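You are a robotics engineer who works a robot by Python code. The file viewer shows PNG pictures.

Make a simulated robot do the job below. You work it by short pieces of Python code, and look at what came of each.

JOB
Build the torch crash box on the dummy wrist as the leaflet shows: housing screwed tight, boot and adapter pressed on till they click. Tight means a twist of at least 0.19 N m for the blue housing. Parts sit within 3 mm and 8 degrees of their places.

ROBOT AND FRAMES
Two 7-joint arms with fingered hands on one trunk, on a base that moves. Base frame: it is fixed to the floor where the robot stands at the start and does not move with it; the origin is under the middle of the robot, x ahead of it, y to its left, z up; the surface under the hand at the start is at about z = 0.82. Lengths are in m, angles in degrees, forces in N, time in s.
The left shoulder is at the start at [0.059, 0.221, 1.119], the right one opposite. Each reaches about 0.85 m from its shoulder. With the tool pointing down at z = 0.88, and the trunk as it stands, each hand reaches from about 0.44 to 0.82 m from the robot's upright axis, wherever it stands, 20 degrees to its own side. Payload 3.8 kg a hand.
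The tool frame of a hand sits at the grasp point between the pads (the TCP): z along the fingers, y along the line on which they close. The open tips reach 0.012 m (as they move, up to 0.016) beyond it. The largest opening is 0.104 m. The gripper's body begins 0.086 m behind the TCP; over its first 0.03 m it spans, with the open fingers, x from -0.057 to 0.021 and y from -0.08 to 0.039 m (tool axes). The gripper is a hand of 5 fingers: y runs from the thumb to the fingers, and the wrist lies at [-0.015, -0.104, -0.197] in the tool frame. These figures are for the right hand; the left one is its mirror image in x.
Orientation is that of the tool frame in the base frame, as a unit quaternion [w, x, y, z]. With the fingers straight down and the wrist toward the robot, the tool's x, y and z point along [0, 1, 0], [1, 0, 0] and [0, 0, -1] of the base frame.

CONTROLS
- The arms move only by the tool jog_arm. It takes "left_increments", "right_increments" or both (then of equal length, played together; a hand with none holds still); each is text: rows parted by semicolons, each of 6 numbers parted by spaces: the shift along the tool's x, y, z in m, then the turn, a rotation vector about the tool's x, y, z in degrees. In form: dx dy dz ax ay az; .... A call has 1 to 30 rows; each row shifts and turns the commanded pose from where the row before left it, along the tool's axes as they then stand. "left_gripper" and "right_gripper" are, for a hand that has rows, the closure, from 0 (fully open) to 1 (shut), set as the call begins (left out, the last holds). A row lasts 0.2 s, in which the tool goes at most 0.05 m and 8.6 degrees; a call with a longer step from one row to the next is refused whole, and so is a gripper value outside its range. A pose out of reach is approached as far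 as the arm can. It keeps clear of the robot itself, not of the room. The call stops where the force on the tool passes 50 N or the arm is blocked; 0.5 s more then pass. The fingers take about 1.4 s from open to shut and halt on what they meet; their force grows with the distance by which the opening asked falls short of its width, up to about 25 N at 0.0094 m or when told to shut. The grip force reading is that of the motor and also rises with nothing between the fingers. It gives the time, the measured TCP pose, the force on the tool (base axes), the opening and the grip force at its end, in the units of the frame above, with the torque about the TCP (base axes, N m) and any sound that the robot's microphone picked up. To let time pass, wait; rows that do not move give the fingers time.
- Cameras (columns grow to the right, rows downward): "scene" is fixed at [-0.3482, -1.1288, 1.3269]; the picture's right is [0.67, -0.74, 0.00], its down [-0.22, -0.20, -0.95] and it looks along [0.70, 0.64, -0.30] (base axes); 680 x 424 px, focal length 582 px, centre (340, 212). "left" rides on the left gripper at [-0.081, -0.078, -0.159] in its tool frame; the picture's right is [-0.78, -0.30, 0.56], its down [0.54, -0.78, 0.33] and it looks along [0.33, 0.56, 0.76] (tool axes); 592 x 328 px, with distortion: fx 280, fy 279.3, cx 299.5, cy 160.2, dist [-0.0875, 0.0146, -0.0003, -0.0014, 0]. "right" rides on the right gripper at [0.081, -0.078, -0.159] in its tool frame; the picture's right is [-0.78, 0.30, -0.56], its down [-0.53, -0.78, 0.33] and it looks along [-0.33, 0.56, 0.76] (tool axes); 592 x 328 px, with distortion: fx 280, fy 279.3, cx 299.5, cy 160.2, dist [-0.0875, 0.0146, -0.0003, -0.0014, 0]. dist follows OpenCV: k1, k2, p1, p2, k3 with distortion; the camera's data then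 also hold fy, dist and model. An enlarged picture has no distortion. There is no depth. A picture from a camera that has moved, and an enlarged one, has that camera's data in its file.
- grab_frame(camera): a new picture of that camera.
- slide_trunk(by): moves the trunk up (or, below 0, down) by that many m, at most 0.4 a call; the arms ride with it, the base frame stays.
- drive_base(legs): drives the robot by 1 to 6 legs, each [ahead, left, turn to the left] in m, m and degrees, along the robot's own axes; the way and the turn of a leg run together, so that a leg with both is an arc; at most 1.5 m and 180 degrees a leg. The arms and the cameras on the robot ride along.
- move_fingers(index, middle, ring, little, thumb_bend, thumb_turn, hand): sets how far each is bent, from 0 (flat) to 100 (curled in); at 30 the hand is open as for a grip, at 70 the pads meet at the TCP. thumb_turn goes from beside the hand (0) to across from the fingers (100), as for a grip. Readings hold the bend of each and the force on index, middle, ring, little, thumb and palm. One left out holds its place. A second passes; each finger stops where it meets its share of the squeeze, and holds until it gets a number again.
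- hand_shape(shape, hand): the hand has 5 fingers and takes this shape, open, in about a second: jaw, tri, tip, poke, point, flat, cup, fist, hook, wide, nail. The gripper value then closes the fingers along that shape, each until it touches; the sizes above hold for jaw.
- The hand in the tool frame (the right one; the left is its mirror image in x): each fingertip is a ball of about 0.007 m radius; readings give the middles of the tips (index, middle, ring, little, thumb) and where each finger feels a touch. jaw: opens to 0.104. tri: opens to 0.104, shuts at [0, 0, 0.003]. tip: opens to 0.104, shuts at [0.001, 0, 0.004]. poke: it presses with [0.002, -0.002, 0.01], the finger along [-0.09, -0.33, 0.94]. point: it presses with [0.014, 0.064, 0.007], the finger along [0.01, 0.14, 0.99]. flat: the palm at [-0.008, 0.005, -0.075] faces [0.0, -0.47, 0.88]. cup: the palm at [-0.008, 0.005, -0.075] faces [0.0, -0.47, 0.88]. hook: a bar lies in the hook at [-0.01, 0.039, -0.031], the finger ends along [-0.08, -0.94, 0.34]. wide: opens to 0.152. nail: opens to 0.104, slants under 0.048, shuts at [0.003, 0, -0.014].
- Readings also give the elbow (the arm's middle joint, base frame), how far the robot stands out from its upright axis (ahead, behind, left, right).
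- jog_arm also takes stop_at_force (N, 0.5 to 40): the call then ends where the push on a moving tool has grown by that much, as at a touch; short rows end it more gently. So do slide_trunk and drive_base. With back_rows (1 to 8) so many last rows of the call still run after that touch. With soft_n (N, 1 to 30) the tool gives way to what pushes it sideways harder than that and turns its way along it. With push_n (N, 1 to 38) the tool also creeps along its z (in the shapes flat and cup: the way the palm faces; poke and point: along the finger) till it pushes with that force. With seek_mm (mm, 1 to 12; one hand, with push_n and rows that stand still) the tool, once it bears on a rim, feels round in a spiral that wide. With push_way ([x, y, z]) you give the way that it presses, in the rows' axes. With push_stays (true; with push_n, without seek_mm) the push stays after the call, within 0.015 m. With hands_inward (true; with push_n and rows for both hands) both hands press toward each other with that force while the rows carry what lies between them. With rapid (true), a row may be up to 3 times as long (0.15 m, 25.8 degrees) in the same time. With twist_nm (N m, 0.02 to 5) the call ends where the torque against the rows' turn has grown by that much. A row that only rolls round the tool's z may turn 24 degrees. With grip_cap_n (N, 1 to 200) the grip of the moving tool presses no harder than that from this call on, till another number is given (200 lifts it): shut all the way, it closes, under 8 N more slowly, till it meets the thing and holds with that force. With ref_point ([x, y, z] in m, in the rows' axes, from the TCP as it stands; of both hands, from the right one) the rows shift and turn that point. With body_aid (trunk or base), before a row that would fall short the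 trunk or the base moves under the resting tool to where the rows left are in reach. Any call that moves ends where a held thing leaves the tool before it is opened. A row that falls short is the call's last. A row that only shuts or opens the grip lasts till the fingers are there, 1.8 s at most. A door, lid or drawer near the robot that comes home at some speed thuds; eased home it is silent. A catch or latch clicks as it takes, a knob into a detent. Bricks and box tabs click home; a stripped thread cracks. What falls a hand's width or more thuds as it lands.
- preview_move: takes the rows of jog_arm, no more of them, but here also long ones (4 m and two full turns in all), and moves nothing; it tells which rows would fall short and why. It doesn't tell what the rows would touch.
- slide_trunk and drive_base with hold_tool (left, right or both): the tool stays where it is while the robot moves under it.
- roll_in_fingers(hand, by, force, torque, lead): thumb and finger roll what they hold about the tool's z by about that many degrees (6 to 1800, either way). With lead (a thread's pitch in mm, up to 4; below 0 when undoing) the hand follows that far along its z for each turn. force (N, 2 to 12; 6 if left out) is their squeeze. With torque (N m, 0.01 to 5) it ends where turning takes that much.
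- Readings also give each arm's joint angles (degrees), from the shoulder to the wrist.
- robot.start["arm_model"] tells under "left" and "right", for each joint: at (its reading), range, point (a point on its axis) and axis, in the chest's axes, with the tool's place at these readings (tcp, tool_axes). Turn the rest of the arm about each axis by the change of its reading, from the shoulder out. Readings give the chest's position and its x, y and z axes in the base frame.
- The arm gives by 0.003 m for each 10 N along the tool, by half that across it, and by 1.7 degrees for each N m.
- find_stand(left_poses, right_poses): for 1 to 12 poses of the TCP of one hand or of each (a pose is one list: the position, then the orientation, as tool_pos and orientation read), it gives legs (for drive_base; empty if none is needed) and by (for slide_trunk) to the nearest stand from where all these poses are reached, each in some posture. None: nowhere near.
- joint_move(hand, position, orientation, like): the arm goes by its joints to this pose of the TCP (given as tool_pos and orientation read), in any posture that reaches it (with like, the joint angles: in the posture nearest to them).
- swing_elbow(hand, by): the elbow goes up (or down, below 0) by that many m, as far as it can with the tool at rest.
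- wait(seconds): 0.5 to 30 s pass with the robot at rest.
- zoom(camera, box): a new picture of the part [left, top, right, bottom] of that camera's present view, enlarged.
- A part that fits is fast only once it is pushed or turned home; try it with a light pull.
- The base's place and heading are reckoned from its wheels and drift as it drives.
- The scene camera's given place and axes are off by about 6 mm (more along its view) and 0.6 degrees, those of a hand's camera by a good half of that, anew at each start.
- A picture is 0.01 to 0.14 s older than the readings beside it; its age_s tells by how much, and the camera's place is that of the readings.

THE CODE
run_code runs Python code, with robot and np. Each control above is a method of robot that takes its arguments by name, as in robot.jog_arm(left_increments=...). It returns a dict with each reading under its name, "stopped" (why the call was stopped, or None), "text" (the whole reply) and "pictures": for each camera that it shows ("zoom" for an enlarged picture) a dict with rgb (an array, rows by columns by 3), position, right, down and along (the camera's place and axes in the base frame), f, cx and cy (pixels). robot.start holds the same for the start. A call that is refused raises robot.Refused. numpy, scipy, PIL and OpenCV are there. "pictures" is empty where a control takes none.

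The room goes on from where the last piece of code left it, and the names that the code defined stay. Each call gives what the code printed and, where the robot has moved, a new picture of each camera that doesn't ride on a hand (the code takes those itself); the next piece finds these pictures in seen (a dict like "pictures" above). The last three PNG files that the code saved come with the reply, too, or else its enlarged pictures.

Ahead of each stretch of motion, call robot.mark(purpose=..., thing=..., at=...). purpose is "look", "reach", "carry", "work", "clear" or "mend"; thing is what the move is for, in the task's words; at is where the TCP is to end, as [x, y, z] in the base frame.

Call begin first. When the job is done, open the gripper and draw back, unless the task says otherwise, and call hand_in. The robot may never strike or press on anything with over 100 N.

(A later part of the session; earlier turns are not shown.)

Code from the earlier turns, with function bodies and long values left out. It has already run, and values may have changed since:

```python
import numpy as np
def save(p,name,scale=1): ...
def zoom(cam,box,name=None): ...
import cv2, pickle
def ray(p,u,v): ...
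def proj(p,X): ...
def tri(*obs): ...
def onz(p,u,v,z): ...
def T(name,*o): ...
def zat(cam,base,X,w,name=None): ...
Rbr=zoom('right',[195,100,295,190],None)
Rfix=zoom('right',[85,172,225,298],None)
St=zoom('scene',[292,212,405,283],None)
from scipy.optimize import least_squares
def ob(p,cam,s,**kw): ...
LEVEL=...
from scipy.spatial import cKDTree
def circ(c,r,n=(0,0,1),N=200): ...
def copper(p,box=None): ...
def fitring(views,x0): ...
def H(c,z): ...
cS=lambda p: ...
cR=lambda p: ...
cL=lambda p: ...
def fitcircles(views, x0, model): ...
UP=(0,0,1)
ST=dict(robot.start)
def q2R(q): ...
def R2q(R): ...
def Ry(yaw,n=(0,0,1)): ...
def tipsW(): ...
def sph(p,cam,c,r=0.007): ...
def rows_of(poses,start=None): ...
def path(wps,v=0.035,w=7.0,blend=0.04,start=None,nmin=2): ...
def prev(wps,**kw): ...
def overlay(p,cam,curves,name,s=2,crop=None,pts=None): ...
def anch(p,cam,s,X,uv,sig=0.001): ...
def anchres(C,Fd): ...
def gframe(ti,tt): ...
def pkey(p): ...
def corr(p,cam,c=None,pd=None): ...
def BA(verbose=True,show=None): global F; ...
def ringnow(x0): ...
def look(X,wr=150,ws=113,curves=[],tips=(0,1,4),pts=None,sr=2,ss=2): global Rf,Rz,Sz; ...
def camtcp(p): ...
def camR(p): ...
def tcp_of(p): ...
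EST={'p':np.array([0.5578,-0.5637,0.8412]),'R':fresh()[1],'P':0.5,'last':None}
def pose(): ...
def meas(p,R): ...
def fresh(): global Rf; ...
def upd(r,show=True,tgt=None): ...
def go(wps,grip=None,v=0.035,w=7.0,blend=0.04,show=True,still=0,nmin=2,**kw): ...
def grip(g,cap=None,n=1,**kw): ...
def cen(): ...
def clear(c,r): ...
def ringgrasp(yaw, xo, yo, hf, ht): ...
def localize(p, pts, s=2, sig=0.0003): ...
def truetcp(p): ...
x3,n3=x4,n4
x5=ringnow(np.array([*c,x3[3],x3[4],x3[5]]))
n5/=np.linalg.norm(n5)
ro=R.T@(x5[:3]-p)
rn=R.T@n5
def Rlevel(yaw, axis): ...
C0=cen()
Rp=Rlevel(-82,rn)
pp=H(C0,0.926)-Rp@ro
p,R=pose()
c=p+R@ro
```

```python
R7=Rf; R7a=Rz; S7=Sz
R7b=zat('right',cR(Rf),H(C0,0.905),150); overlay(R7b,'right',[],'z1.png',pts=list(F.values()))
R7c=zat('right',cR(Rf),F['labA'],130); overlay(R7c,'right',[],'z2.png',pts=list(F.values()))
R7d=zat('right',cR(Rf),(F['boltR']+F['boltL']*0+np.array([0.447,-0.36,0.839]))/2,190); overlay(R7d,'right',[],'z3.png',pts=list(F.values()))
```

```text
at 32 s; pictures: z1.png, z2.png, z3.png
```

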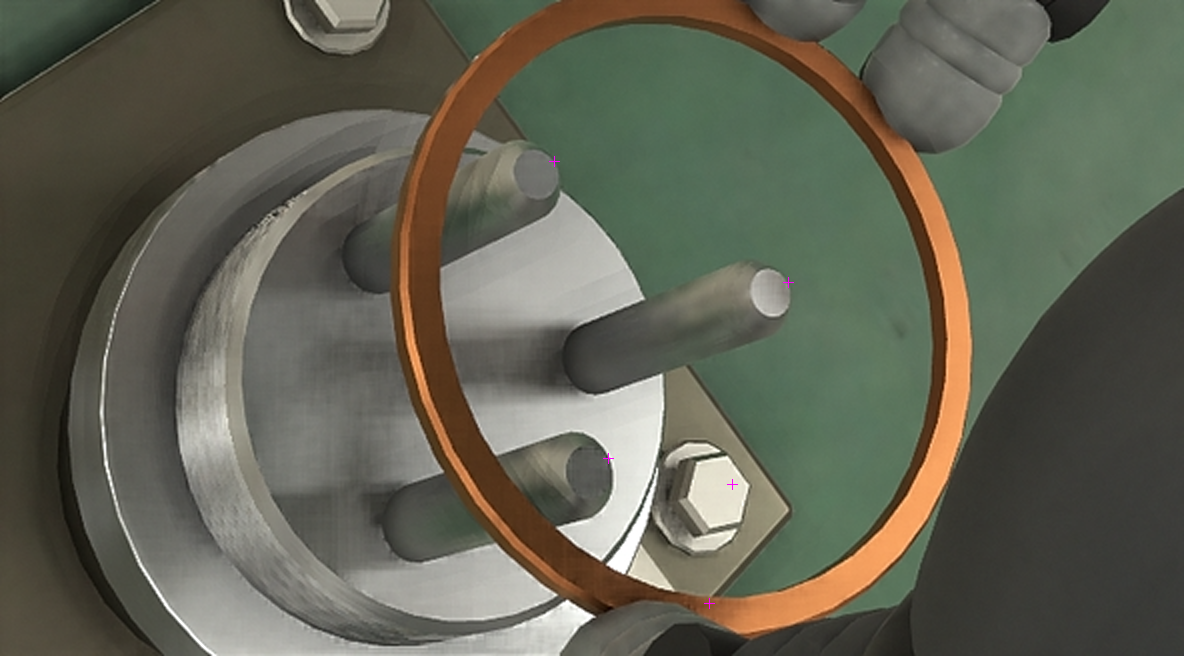

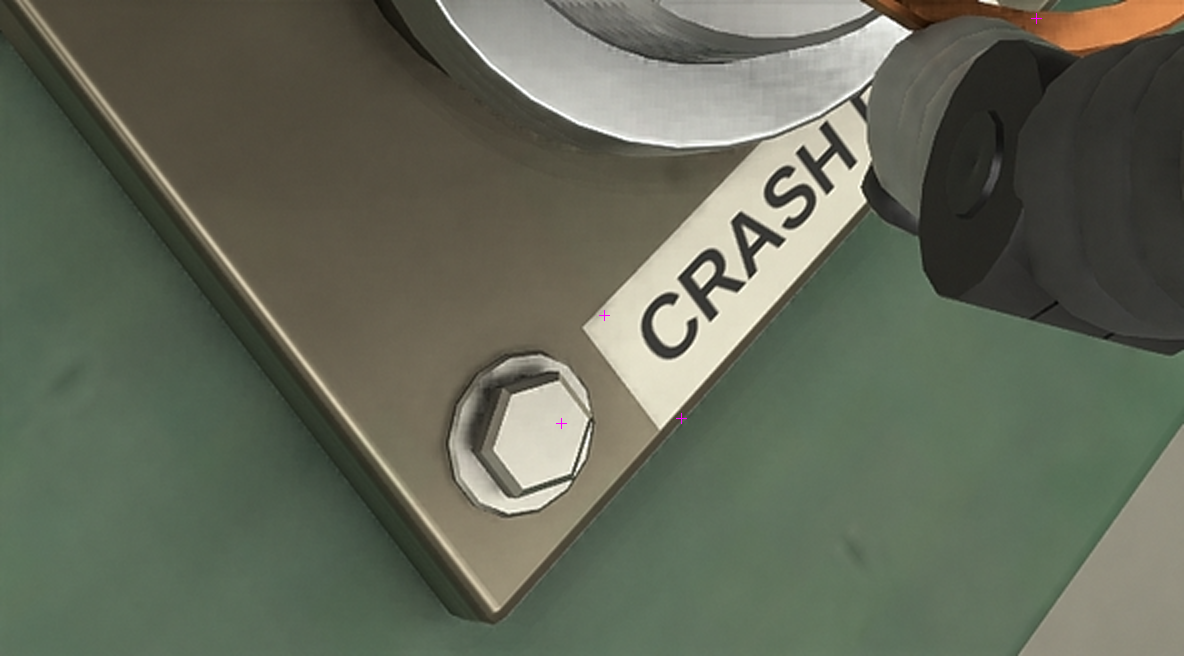

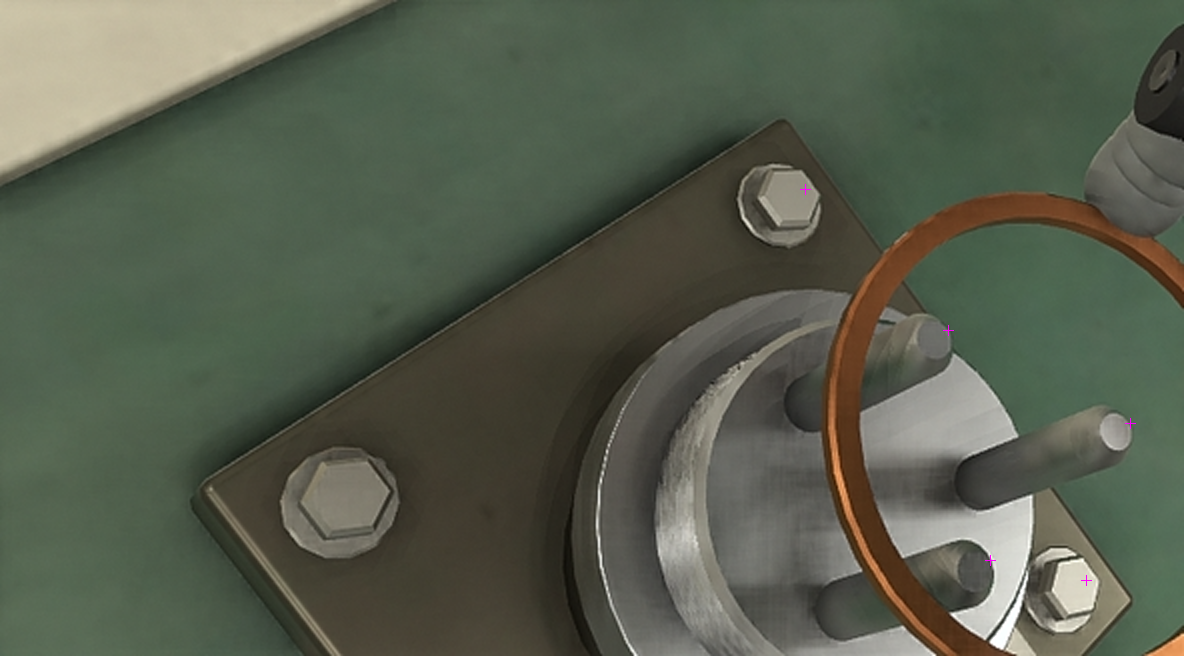

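```python
ob(R7b,'right',2,pinB=(535,174),pinC=(770,292),pinA=(589,473),boltN=(717,493))
ob(R7c,'right',2,boltL=(541,433),labA=(582,327),labB=(660,429))
ob(R7d,'right',2,boltR=(791,196),boltF=(347,494)); ob(Rfix,'right',2,boltF=(633,73)); LEVEL[4]+=['boltF']
tw=tipsW(); anch(S7,'scene',2,tw[4],(473,263),0.0012); anch(S7,'scene',2,tw[1],(778,360),0.0012)
BA(show=['pinA','pinB','pinC','boltF','barE','sp2','ball1'])
C0=cen(); print(C0)
def ringfit(c,n):
    x0=np.array([*c,n[0]/n[2],n[1]/n[2],0.0283]); C=circ(c,0.034,n); vs=[]
    for p,cam in ((Rz,'right'),(Sz,'scene')):
        P=copper(p); d,_=cKDTree(proj(corr(p,cam),circ(c,0.0283,n,600))).query(P); vs.append((p,cam,P[d<22]))
    x=fitring(vs,x0); n=np.array([x[3],x[4],1]); return x[:3],n/np.linalg.norm(n),x[5]
c,n,rr=ringfit(c,R@rn); p,R=truetcp(Rz); print(c,n,rr,'in tool',R.T@(c-p),R.T@n,p,pose()[0])
x,e=fitcircles([(R7b,'right',2,{0:[(242,370),(262,260),(330,185),(400,156),(620,250),(660,370),(640,490),(540,602),(430,619),(330,575),(265,470)],1:[(103,410),(125,280),(200,180),(300,123),(400,110),(120,540),(180,650)]}),
 (S7,'scene',2,{0:[(527,565),(570,524),(620,510),(800,524),(836,562),(790,602),(720,621),(620,617),(560,597)],1:[(474,655),(500,618),(868,612),(891,650),(850,700),(760,728),(680,735),(580,725),(510,697)]})],
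 np.array([C0[0],C0[1],.025,.881,.033,.865]),lambda x:[((x[0],x[1],x[3]),x[2],UP),((x[0],x[1],x[5]),x[4],UP)])
print('boss',x,e)
overlay(R7b,'right',[circ(c,rr,n),circ((x[0],x[1],x[3]),x[2]),circ((x[0],x[1],x[5]),x[4])],'z1.png',pts=list(F.values()))
overlay(S7,'scene',[circ(c,rr,n),circ((x[0],x[1],x[3]),x[2]),circ((x[0],x[1],x[5]),x[4])],'z2.png');
```

```text
cost 39.8 326
scene [2.1 2.6 2.3] [-0.11  0.59  0.05] sd [2.5 2.1 2.2]
right [ 1.1 -0.4 -4.2] [0.02 0.05 0.16] sd [0.7 0.7 0.8]
 pose [ 3261 -3663 12368] [0.3 0.3 0.1] [ 0.07 -0.01 -0.02]
 pose [ 3505 -1173 12398] [ 0.   0.1 -0. ] [ 0.03 -0.03 -0.02]
 pose [ 4612 -2954 10844] [-0.2 -1.2  0.6] [-0.02  0.06 -0.01]
 pose [ 6133 -4222  9851] [ 0.2 -0.2  0.2] [-0.03 -0.04  0.03]
 pose [ 6183 -4126 10652] [-0.6  0.5 -0.7] [ 0.04  0.01 -0.02]
 pose [ 6512 -4608 10661] [-0.4 -0.   0.1] [ 0.    0.03 -0.  ]
 pose [ 6899 -5213  9989] [ 0.1 -0.  -0.1] [-0. -0. -0.]
 pose [ 6942 -5177  9954] [ 0.4  0.1 -0.2] [-0.   -0.01  0.  ]
ball1 [ 0.6647 -0.2301  0.8435] [1.2 0.9 0.9]
barE [ 0.5714 -0.5589  0.8369] [0.5 0.4 0.6]
boltF [ 0.4482 -0.3595  0.8387] [0.6 0.7 0.7]
pinA [ 0.3919 -0.3714  0.9157] [0.6 0.7 0.6]
pinB [ 0.4107 -0.3918  0.9156] [0.5 0.6 0.6]
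pinC [ 0.3837 -0.3978  0.9157] [0.5 0.6 0.6]
sp2 [ 0.5196 -0.4466  0.8541] [0.6 0.6 0.7]
[('left', 'ball1', array([-0.26,  0.59])), ('left', 'trayB', array([-0.08, -1.1 ]))]
[ 0.3954 -0.387   0.9157]
[ 0.3941 -0.3871  0.926 ] [ 0.0477 -0.0095  0.9988] 0.02821489829877061 in tool [ 0.0051 -0.0021  0.0042] [ 0.0237  0.0398 -0.9989] [ 0.3894 -0.3898  0.9304] [ 0.3901 -0.389   0.9314]
boss [ 0.3956 -0.3869  0.0247  0.8809  0.0336  0.8654] 0.43702567861108416
at 32 s; pictures: z1.png, z2.png
```

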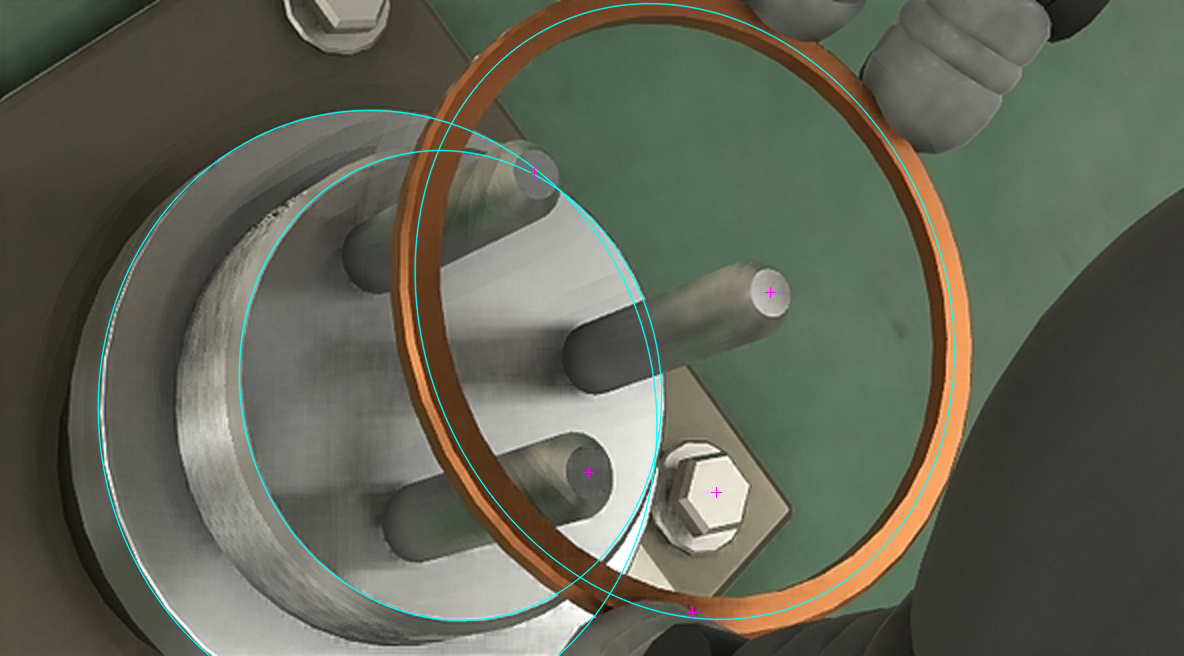

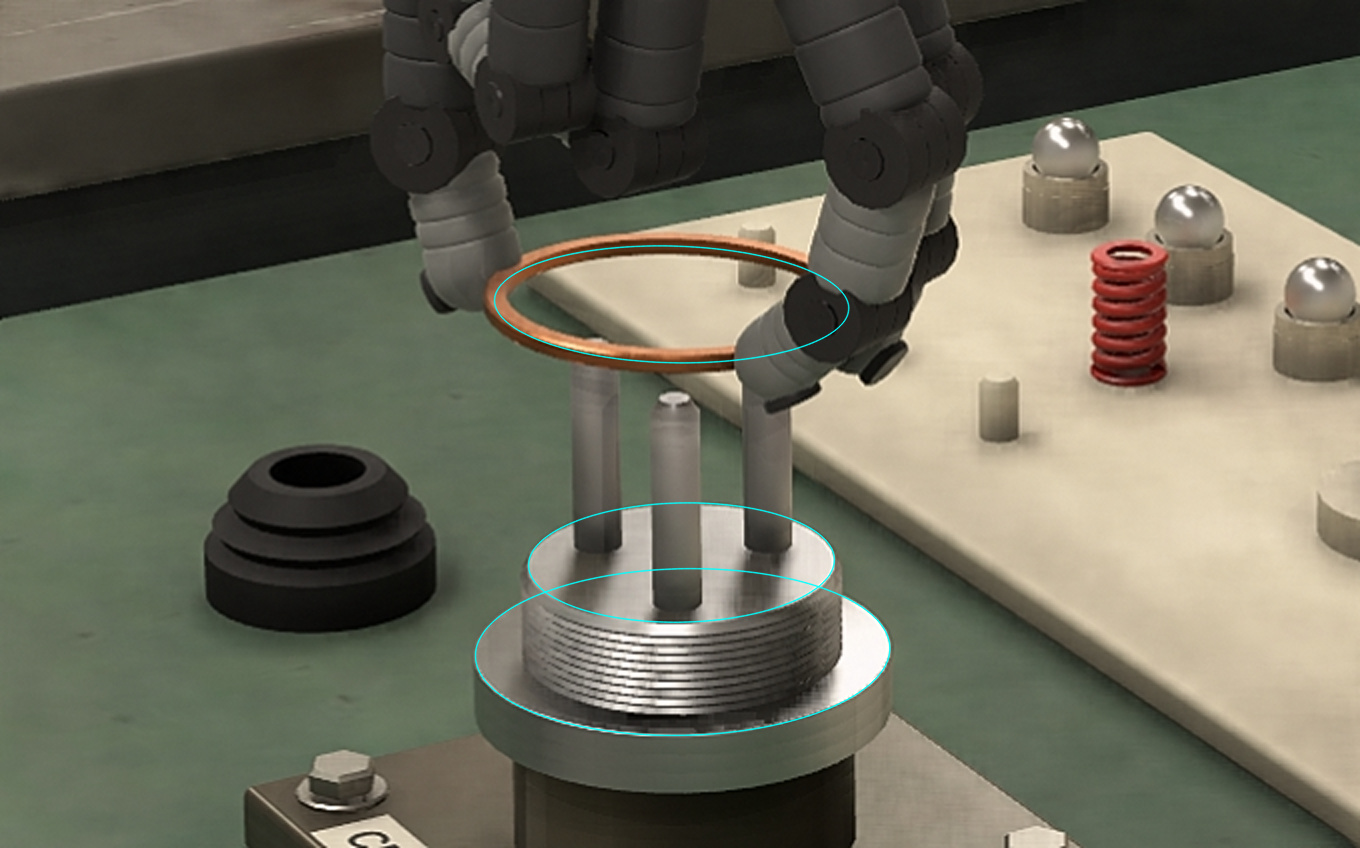

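```python
C0=np.array([0.3955,-0.3870,0.9157]); ZBOSS=0.8809; ZFL=0.8654
EST['p'],EST['R']=truetcp(Rz); EST['P']=0.1
p,R=pose(); ro=R.T@(c-p); rn=R.T@n*0.7+rn*0.3
Rp=Rlevel(-82,rn)
go([(H(C0,0.912)-Rp@ro,Rp),(H(C0,ZBOSS+0.005)-Rp@ro,Rp)],v=0.012,blend=0.005)
p,R=pose(); c=p+R@ro
look(H(C0,0.888),wr=230,curves=[circ(c,0.0283,R@rn),circ(H(C0,ZBOSS),0.0247)],pts=list(F.values()))
```

```text
t 33.6 stop None est [ 0.3908 -0.3895  0.8903] innov [0.5 0.8 0.4] yaw -82.0 z [ 0.0139 -0.0346] F [0.4, 0.0, -0.2] T [-0.03, -0.03, 0.03] w 0.0521 gf 4.2 ff [2.9, 0.8, 0.1, 0.1, 3.6, 0.1] J [104.5, 83.3, -101.7, 132.2, 55.0, -109.4, 127.4]
  >> ["right joints allow a turn about the tool's z of: [40.0, -290.0]"] [[0.0085, 0.0281, 0.0044], [-0.0062, 0.0248, 0.0046], None, None, [0.0016, -0.0299, 0.0031]]
at 34 s; pictures: scene, z1.png, z2.png
```

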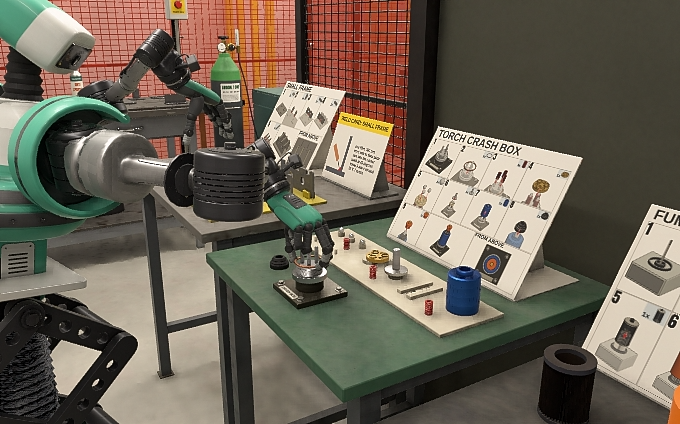

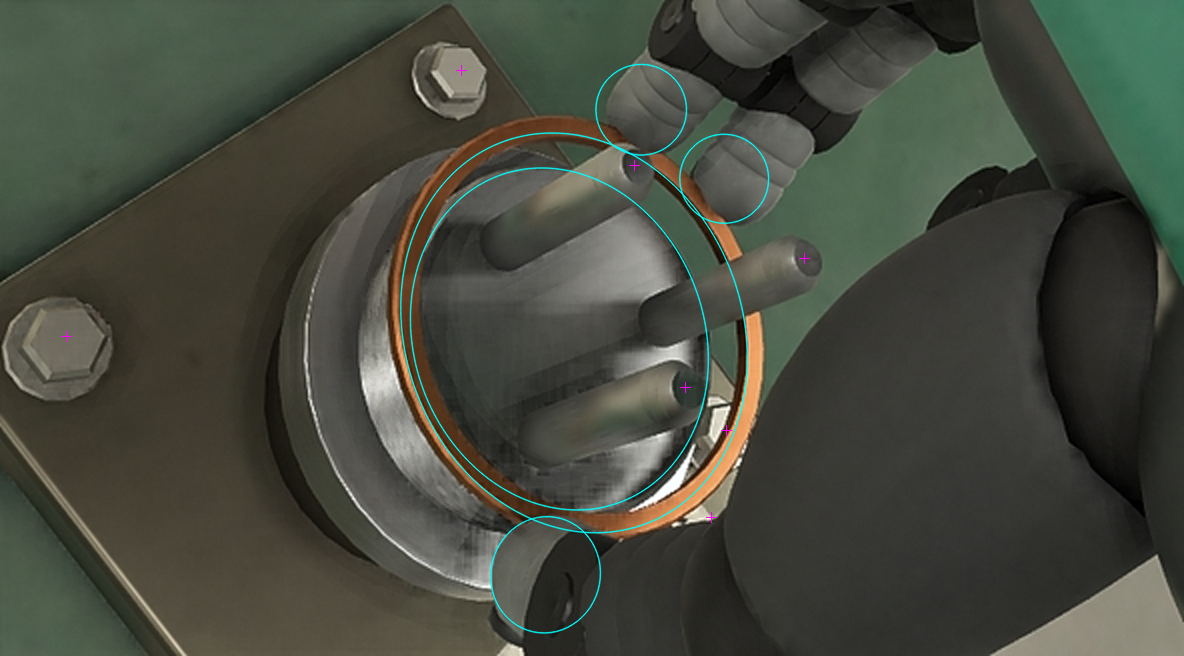

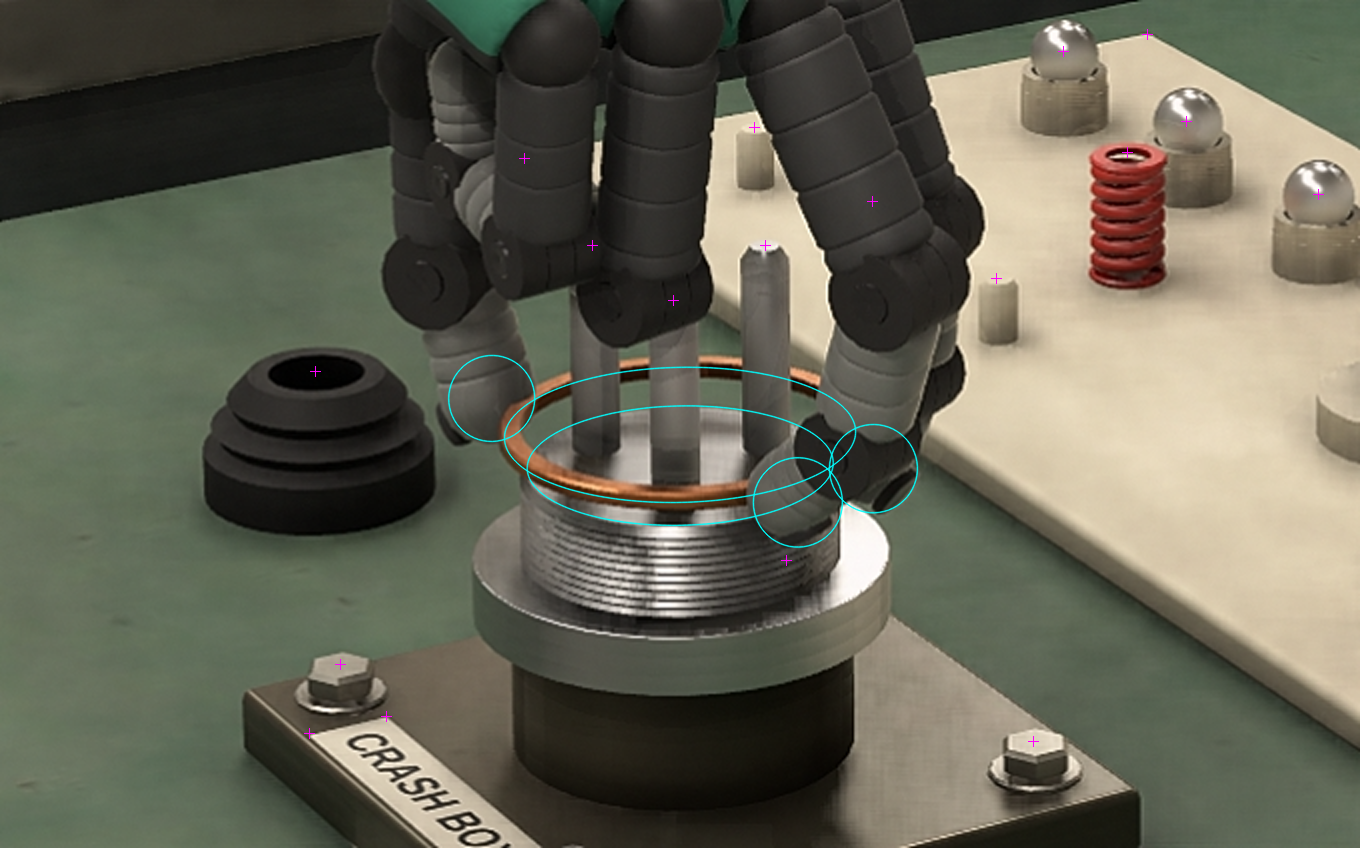

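```python
print(localize(Rz,dict(pinA=(686,389),pinB=(636,167),pinC=(807,260),boltR=(461,71),boltF=(68,339))))
c,n,rr=ringfit(c,R@rn); p,R=truetcp(Rz); print(c,n,rr,'in tool',R.T@(c-p),R.T@n,p,pose()[0])
overlay(Rz,'right',[circ(c,rr,n),circ(H(C0,ZBOSS),0.0247)],'z1.png',pts=list(F.values()))
overlay(Sz,'scene',[circ(c,rr,n),circ(H(C0,ZBOSS),0.0247)],'z2.png');
```

```text
[ 0.0002 -0.0002 -0.0001 -0.     -0.0001 -0.0006]
[ 0.3961 -0.3877  0.887 ] [0.0043 0.0038 1.    ] 0.02839356703542515 in tool [ 0.0049 -0.0019  0.0046] [ 0.0132  0.0363 -0.9993] [ 0.3914 -0.39    0.8916] [ 0.3909 -0.3896  0.8905]
at 34 s; pictures: z1.png, z2.png
```

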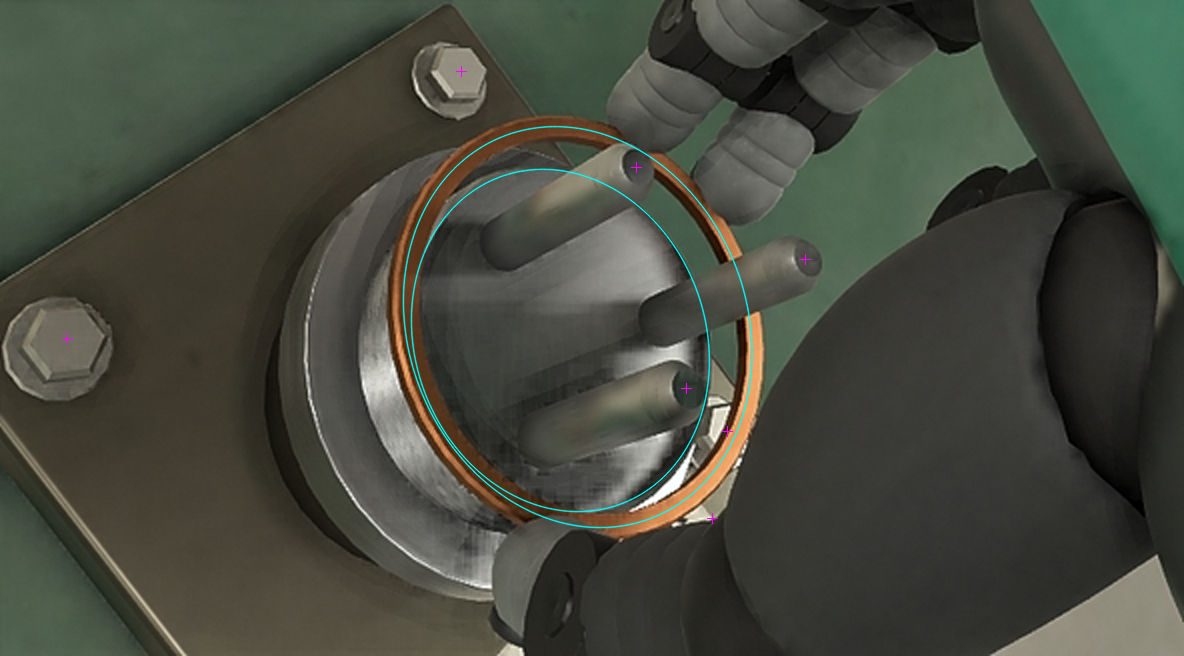

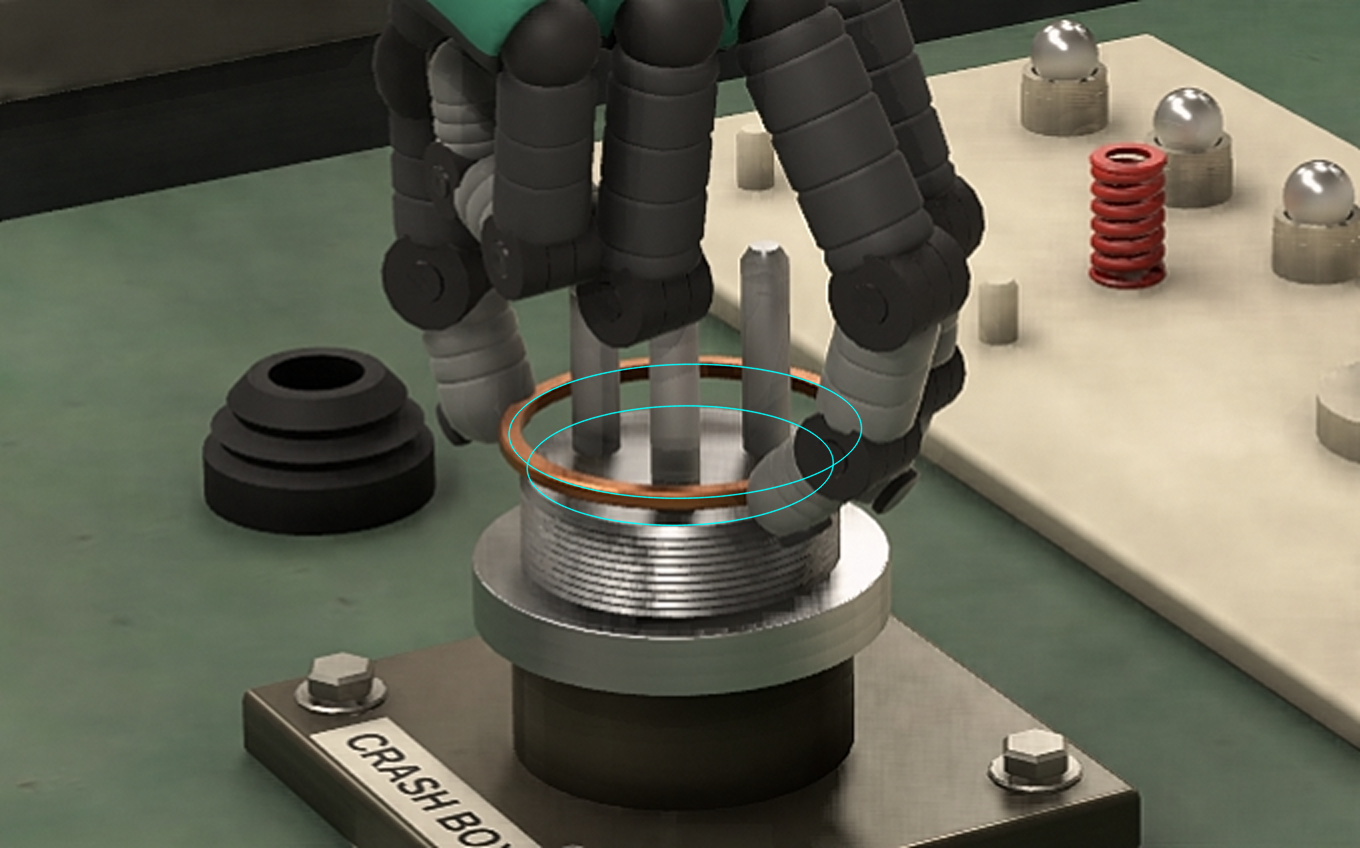

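```python
p,R=pose(); d=H(C0,0)-H(c,0)
go([(p+d+[0,0,-0.003],R),(p+d+[0,0,0.874-c[2]],R)],v=0.0025,blend=0.001,stop_at_force=4)
look(H(C0,0.880),wr=230,curves=[],pts=None,tips=())
```

```text
t 35.6 stop None est [ 0.3902 -0.3887  0.8777] innov [-0.6  1.   0.8] yaw -82.0 z [ 0.014  -0.0356] F [-0.7, 0.5, 2.0] T [0.02, -0.04, 0.01] w 0.0484 gf 3.7 ff [2.4, 1.1, 0.0, 0.1, 4.0, 0.1] J [102.7, 82.7, -102.5, 132.0, 53.6, -108.2, 128.9]
  >> ["right joints allow a turn about the tool's z of: [40.0, -290.0]"] [[0.0084, 0.0264, 0.0045], [-0.0052, 0.0266, 0.0109], None, None, [0.0009, -0.0291, 0.004]]
at 36 s; pictures: scene, z1.png, z2.png
```

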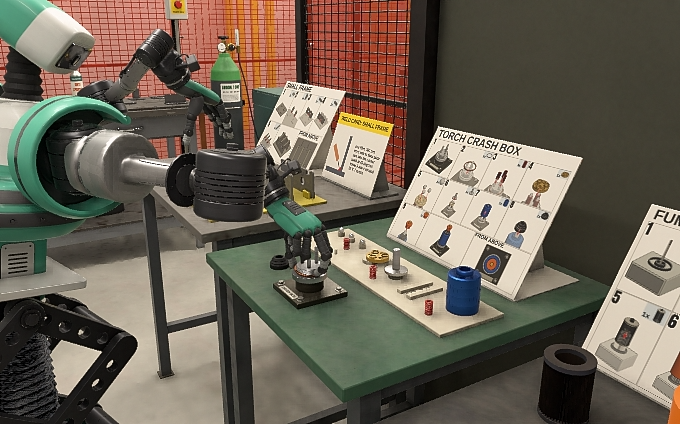

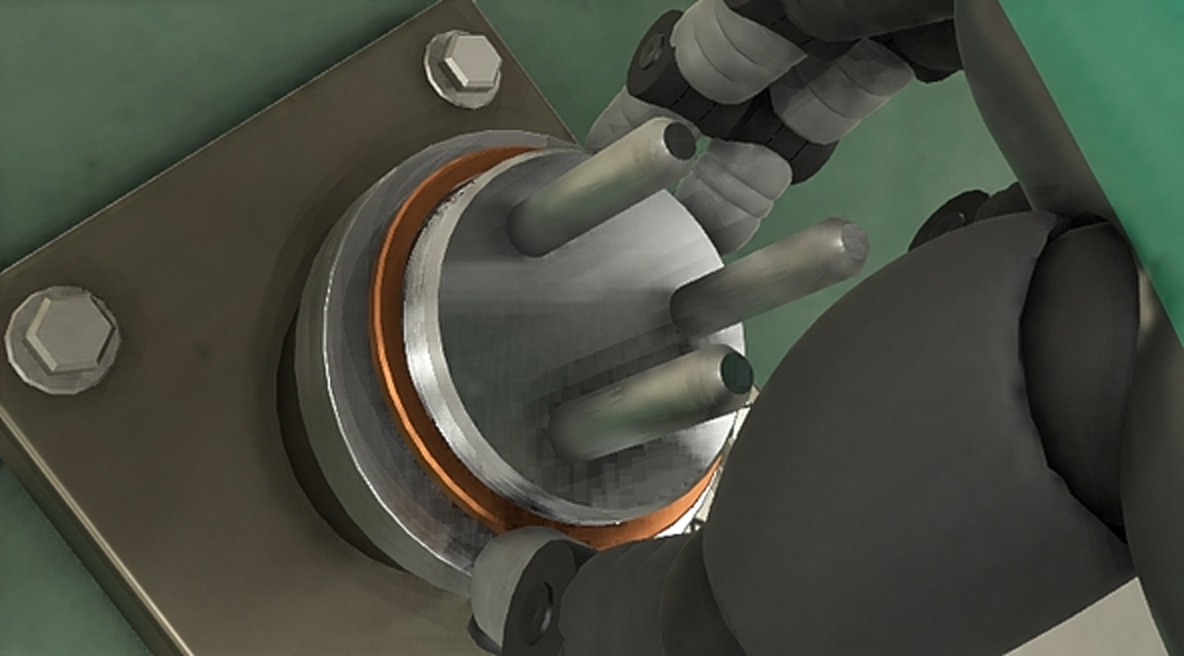

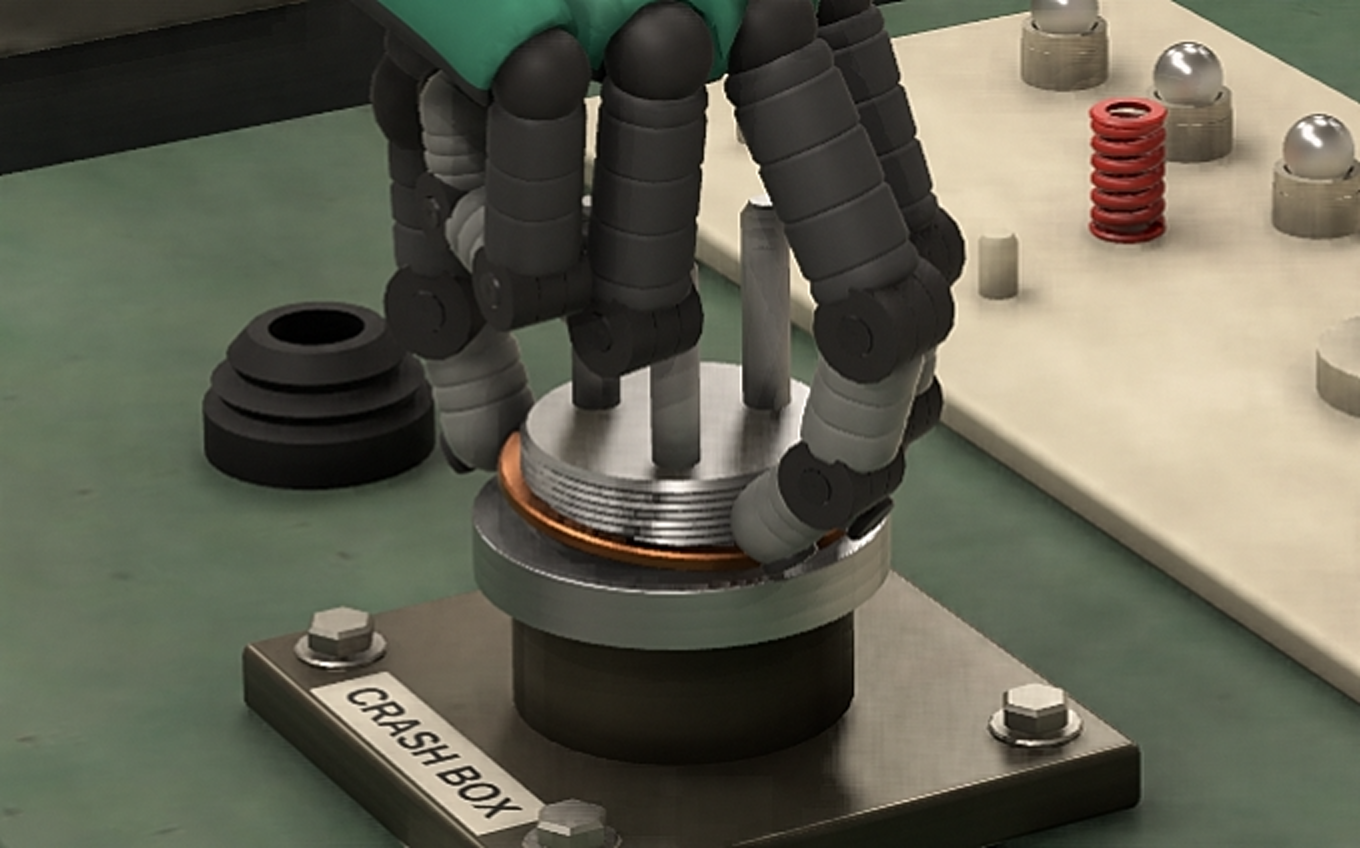

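```python
robot.mark(purpose='clear',thing='copper ring',at=[0.41,-0.40,0.945])
grip(0.33)
p,R=pose()
go([(p+[0,0,0.045],R),(np.array([0.43,-0.41,0.95]),Ry(-62))],v=0.025,blend=0.015)
look(H(C0,0.872),wr=200,curves=[circ(H(C0,ZFL+0.0013),0.0283)],pts=None,tips=())
```

```text
t 37.1 stop None est [ 0.3901 -0.3885  0.8777] innov [-0.5  0.9 -1.5] yaw -82.0 z [ 0.014  -0.0361] F [1.1, -0.7, -0.2] T [0.01, 0.02, 0.01] w 0.0722 gf 0.2 ff [0.0, 0.0, 0.1, 0.0, 0.0, 0.0] J [102.7, 82.7, -102.6, 132.0, 53.6, -108.1, 128.9]
  >> ["right joints allow a turn about the tool's z of: [40.0, -290.0]"] None
  tips [[0.0081, 0.0416, 0.004], [-0.0084, 0.0422, 0.0033], [-0.0005, -0.043, 0.003]]
t 39.0 stop None est [ 0.4301 -0.4099  0.9498] innov [ 0.4  0.8 -1.2] yaw -62.0 z [-0.0002 -0.0007] F [0.3, -0.7, -0.9] T [0.0, -0.02, 0.01] w 0.0722 gf 0.0 ff [0.1, 0.0, 0.0, 0.0, 0.0, 0.0] J [108.2, 88.2, -93.5, 128.2, 56.4, -100.2, 97.5]
  >> ["right joints allow a turn about the tool's z of: [80.0, -250.0]"] None
at 39 s; pictures: scene, z1.png, z2.png
```

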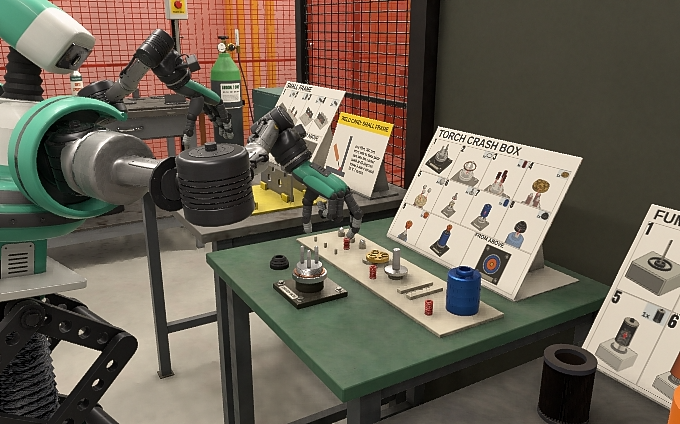

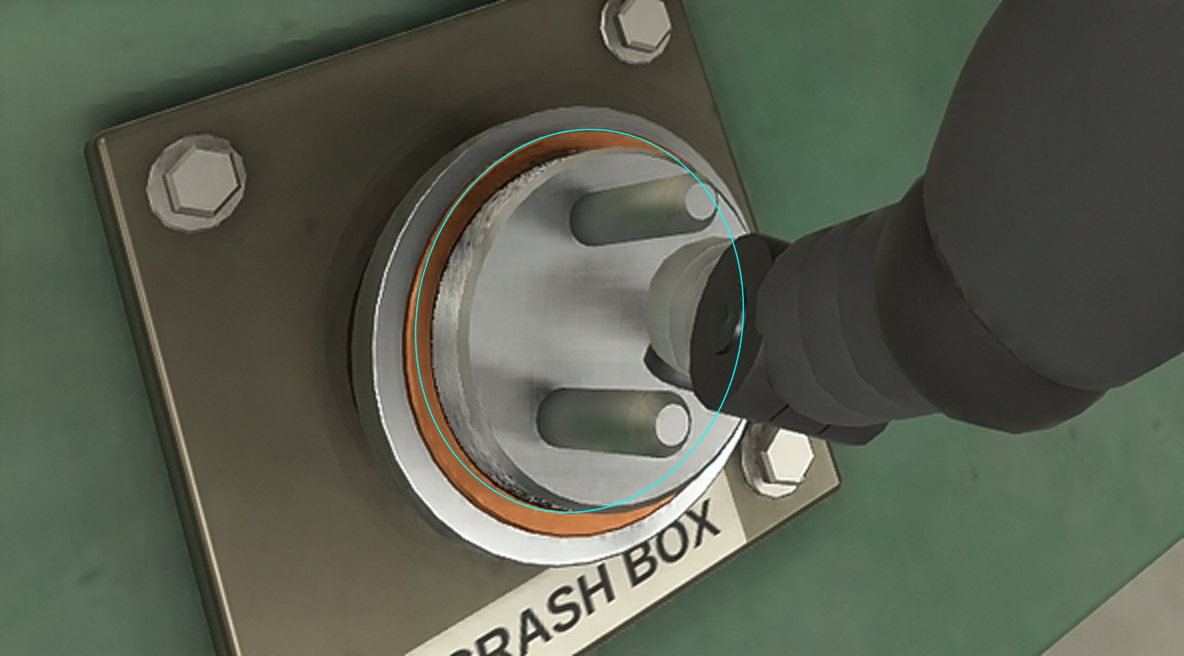

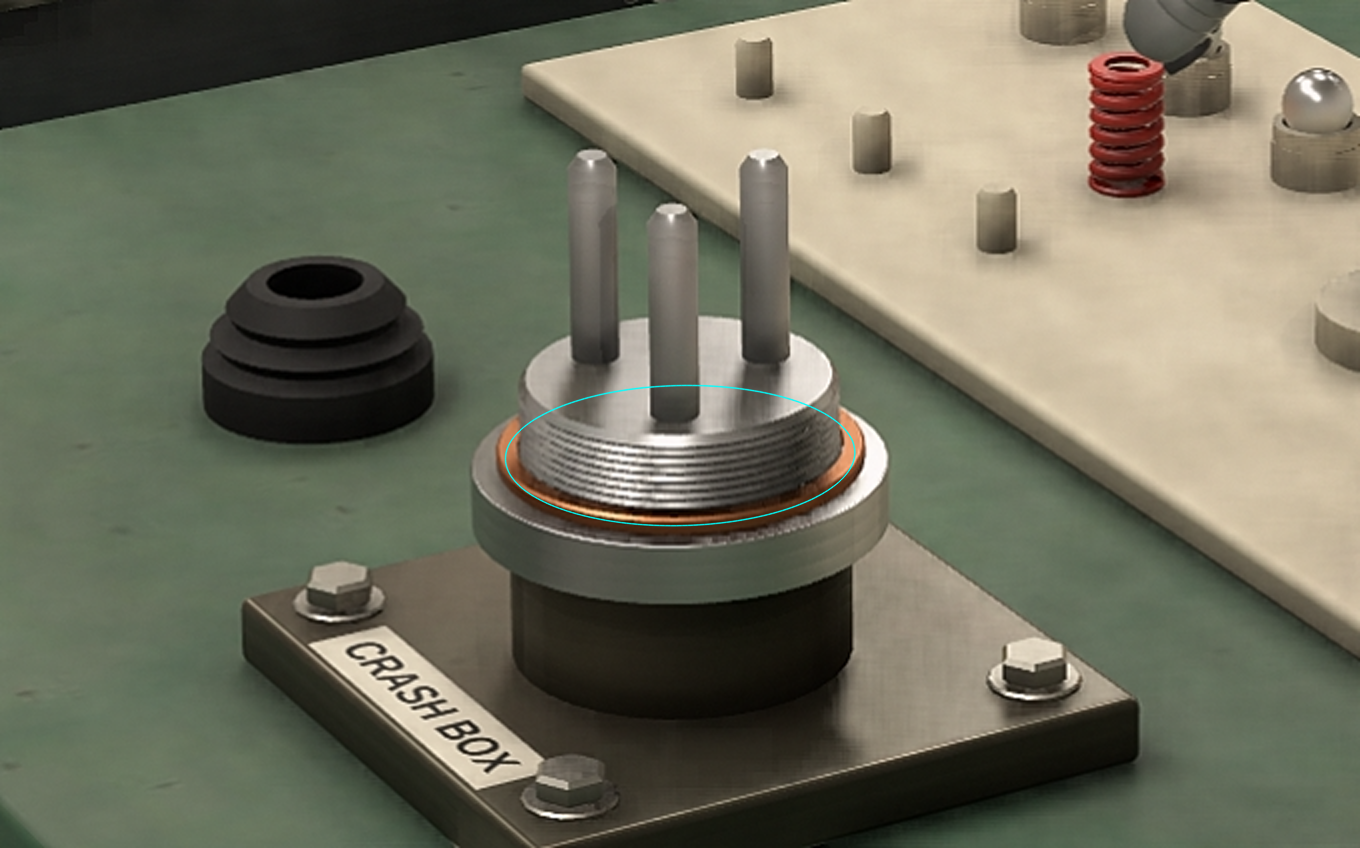

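```python
def mask_red(p):
    h=cv2.cvtColor(p['rgb'],cv2.COLOR_RGB2HSV); return ((h[...,0]<6)|(h[...,0]>172))&(h[...,1]>130)&(h[...,2]>45)
def maskpts(p,cam,mfun,model,margin):
    m=mfun(p).astype(np.uint8); m=cv2.morphologyEx(m,cv2.MORPH_OPEN,np.ones((2,2),np.uint8),anchor=(0,0)) if False else m
    q=corr(p,cam); uv=proj(q,model); roi=np.zeros_like(m); cv2.fillConvexPoly(roi,cv2.convexHull(uv.astype(np.int32)),1)
    k=int(margin*p['f']/np.linalg.norm(model.mean(0)-q['position'])); roi=cv2.dilate(roi,cv2.getStructuringElement(cv2.MORPH_ELLIPSE,(2*k+1,2*k+1)))
    m=m*roi; n,lab,st,_=cv2.connectedComponentsWithStats(m); keep=[i for i in range(1,n) if st[i,4]>=25]
    v,u=np.nonzero(np.isin(lab,keep)); return np.stack([u+.5,v+.5],1)
TH=np.linspace(0,2*np.pi,48,endpoint=False); DIRS=np.stack([np.cos(TH),np.sin(TH)],1)
def fitsil(views,model,x0,prior,mfun,margin=0.004,sd=None):
    x0=np.array(x0,float); V=[]
    for p,cam in views:
        P=maskpts(p,cam,mfun,model(x0),margin)
        if len(P)>30: V.append((corr(p,cam),(P@DIRS.T).max(0)+0.4))
    def res(x,w=None):
        M=model(x); r=[]
        for q,h in V: r.append(((proj(q,M)@DIRS.T).max(0)-h)*np.linalg.norm(M.mean(0)-q['position'])/q['f']*1000)
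        r=np.concatenate(r)
        return r if w is None else np.concatenate([r*w/0.3,(x-x0)/np.array(prior)])
    x=x0.copy(); w=np.ones(48*len(V))
    for sc in (2,1,0.5,0.3,0.25):
        x=least_squares(res,x,args=(w,),x_scale=prior).x; r=res(x); w=1/np.sqrt(1+(r/np.where(r>0,sc,sc*2))**2)**2
    return x,float(np.median(np.abs(r))),len(V)
SPR,SPH=0.0075,0.025
def axis(a,b): n=np.array([a,b,1.]); return n/np.linalg.norm(n)
def spring(x,r=None,h=None):
    n=axis(x[3],x[4]); r=r or SPR; h=h or SPH
    return np.vstack([circ(x[:3]+n*h/2,r,n,40),circ(x[:3]-n*h/2,r,n,40)])
x,e,nv=fitsil([(Rbr,'right'),(St,'scene')],lambda x:spring(np.array([x[0],x[1],x[2],0,0]),x[3],x[4]),[*F['sp2'][:2],0.8415,.0075,.025],[.003,.003,.003,.002,.003],mask_red); print(x,e,nv)
SPR,SPH=x[3],x[4]; sp=x[:3].copy()
robot.mark(purpose='reach',thing='spring',at=[float(sp[0]),float(sp[1]),0.851])
upd(robot.hand_shape(shape='tip',hand='right'))
Rg=Ry(-90)
go([(H(sp,0.915)+[-0.008,0.004,0],Rg),(H(sp,0.872),Rg)],grip=0.70,v=0.03,blend=0.025,grip_cap_n=5)
print(ST['right_fingertips'])
sc=lambda x:[spring(x)[:40],spring(x)[40:]]
look(H(sp,0.852),wr=200,curves=sc(np.array([*sp,0,0])),pts=list(F.values()),tips=(0,4))
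```

```text
[ 0.5197 -0.4466  0.8413  0.0074  0.0239] 0.1582750010532774 2
t 39.9 stop None est [ 0.43   -0.4095  0.9493] innov [-0.2  1.1 -2.5] yaw -62.0 z [-0.0002 -0.0008] F [0.2, -0.4, -0.1] T [-0.02, 0.0, -0.01] w 0.0919 gf 0.1 ff [0.0, 0.0, 0.0, 0.0, 0.0, 0.1] J [108.2, 88.3, -93.5, 128.3, 56.3, -100.2, 97.6]
t 42.1 stop None est [ 0.5197 -0.447   0.8718] innov [-0.  -2.6 -1. ] yaw -90.0 z [0.0003 0.    ] F [0.2, 0.3, 0.6] T [0.02, 0.01, 0.06] w 0.0296 gf 0.1 ff [0.1, 0.0, 0.0, 0.0, 0.1, 0.0] J [101.1, 65.9, -99.4, 95.1, 57.4, -99.9, 118.7]
  >> ["right joints allow a turn about the tool's z of: [80.0, -250.0]"] None
[[0.0004, 0.0192, 0.0034], [-0.0083, -0.0039, -0.0496], [-0.0248, -0.0066, -0.0557], [-0.036, -0.0084, -0.0629], [-0.0001, -0.0202, 0.0018]]
at 42 s; pictures: scene, z1.png, z2.png
```

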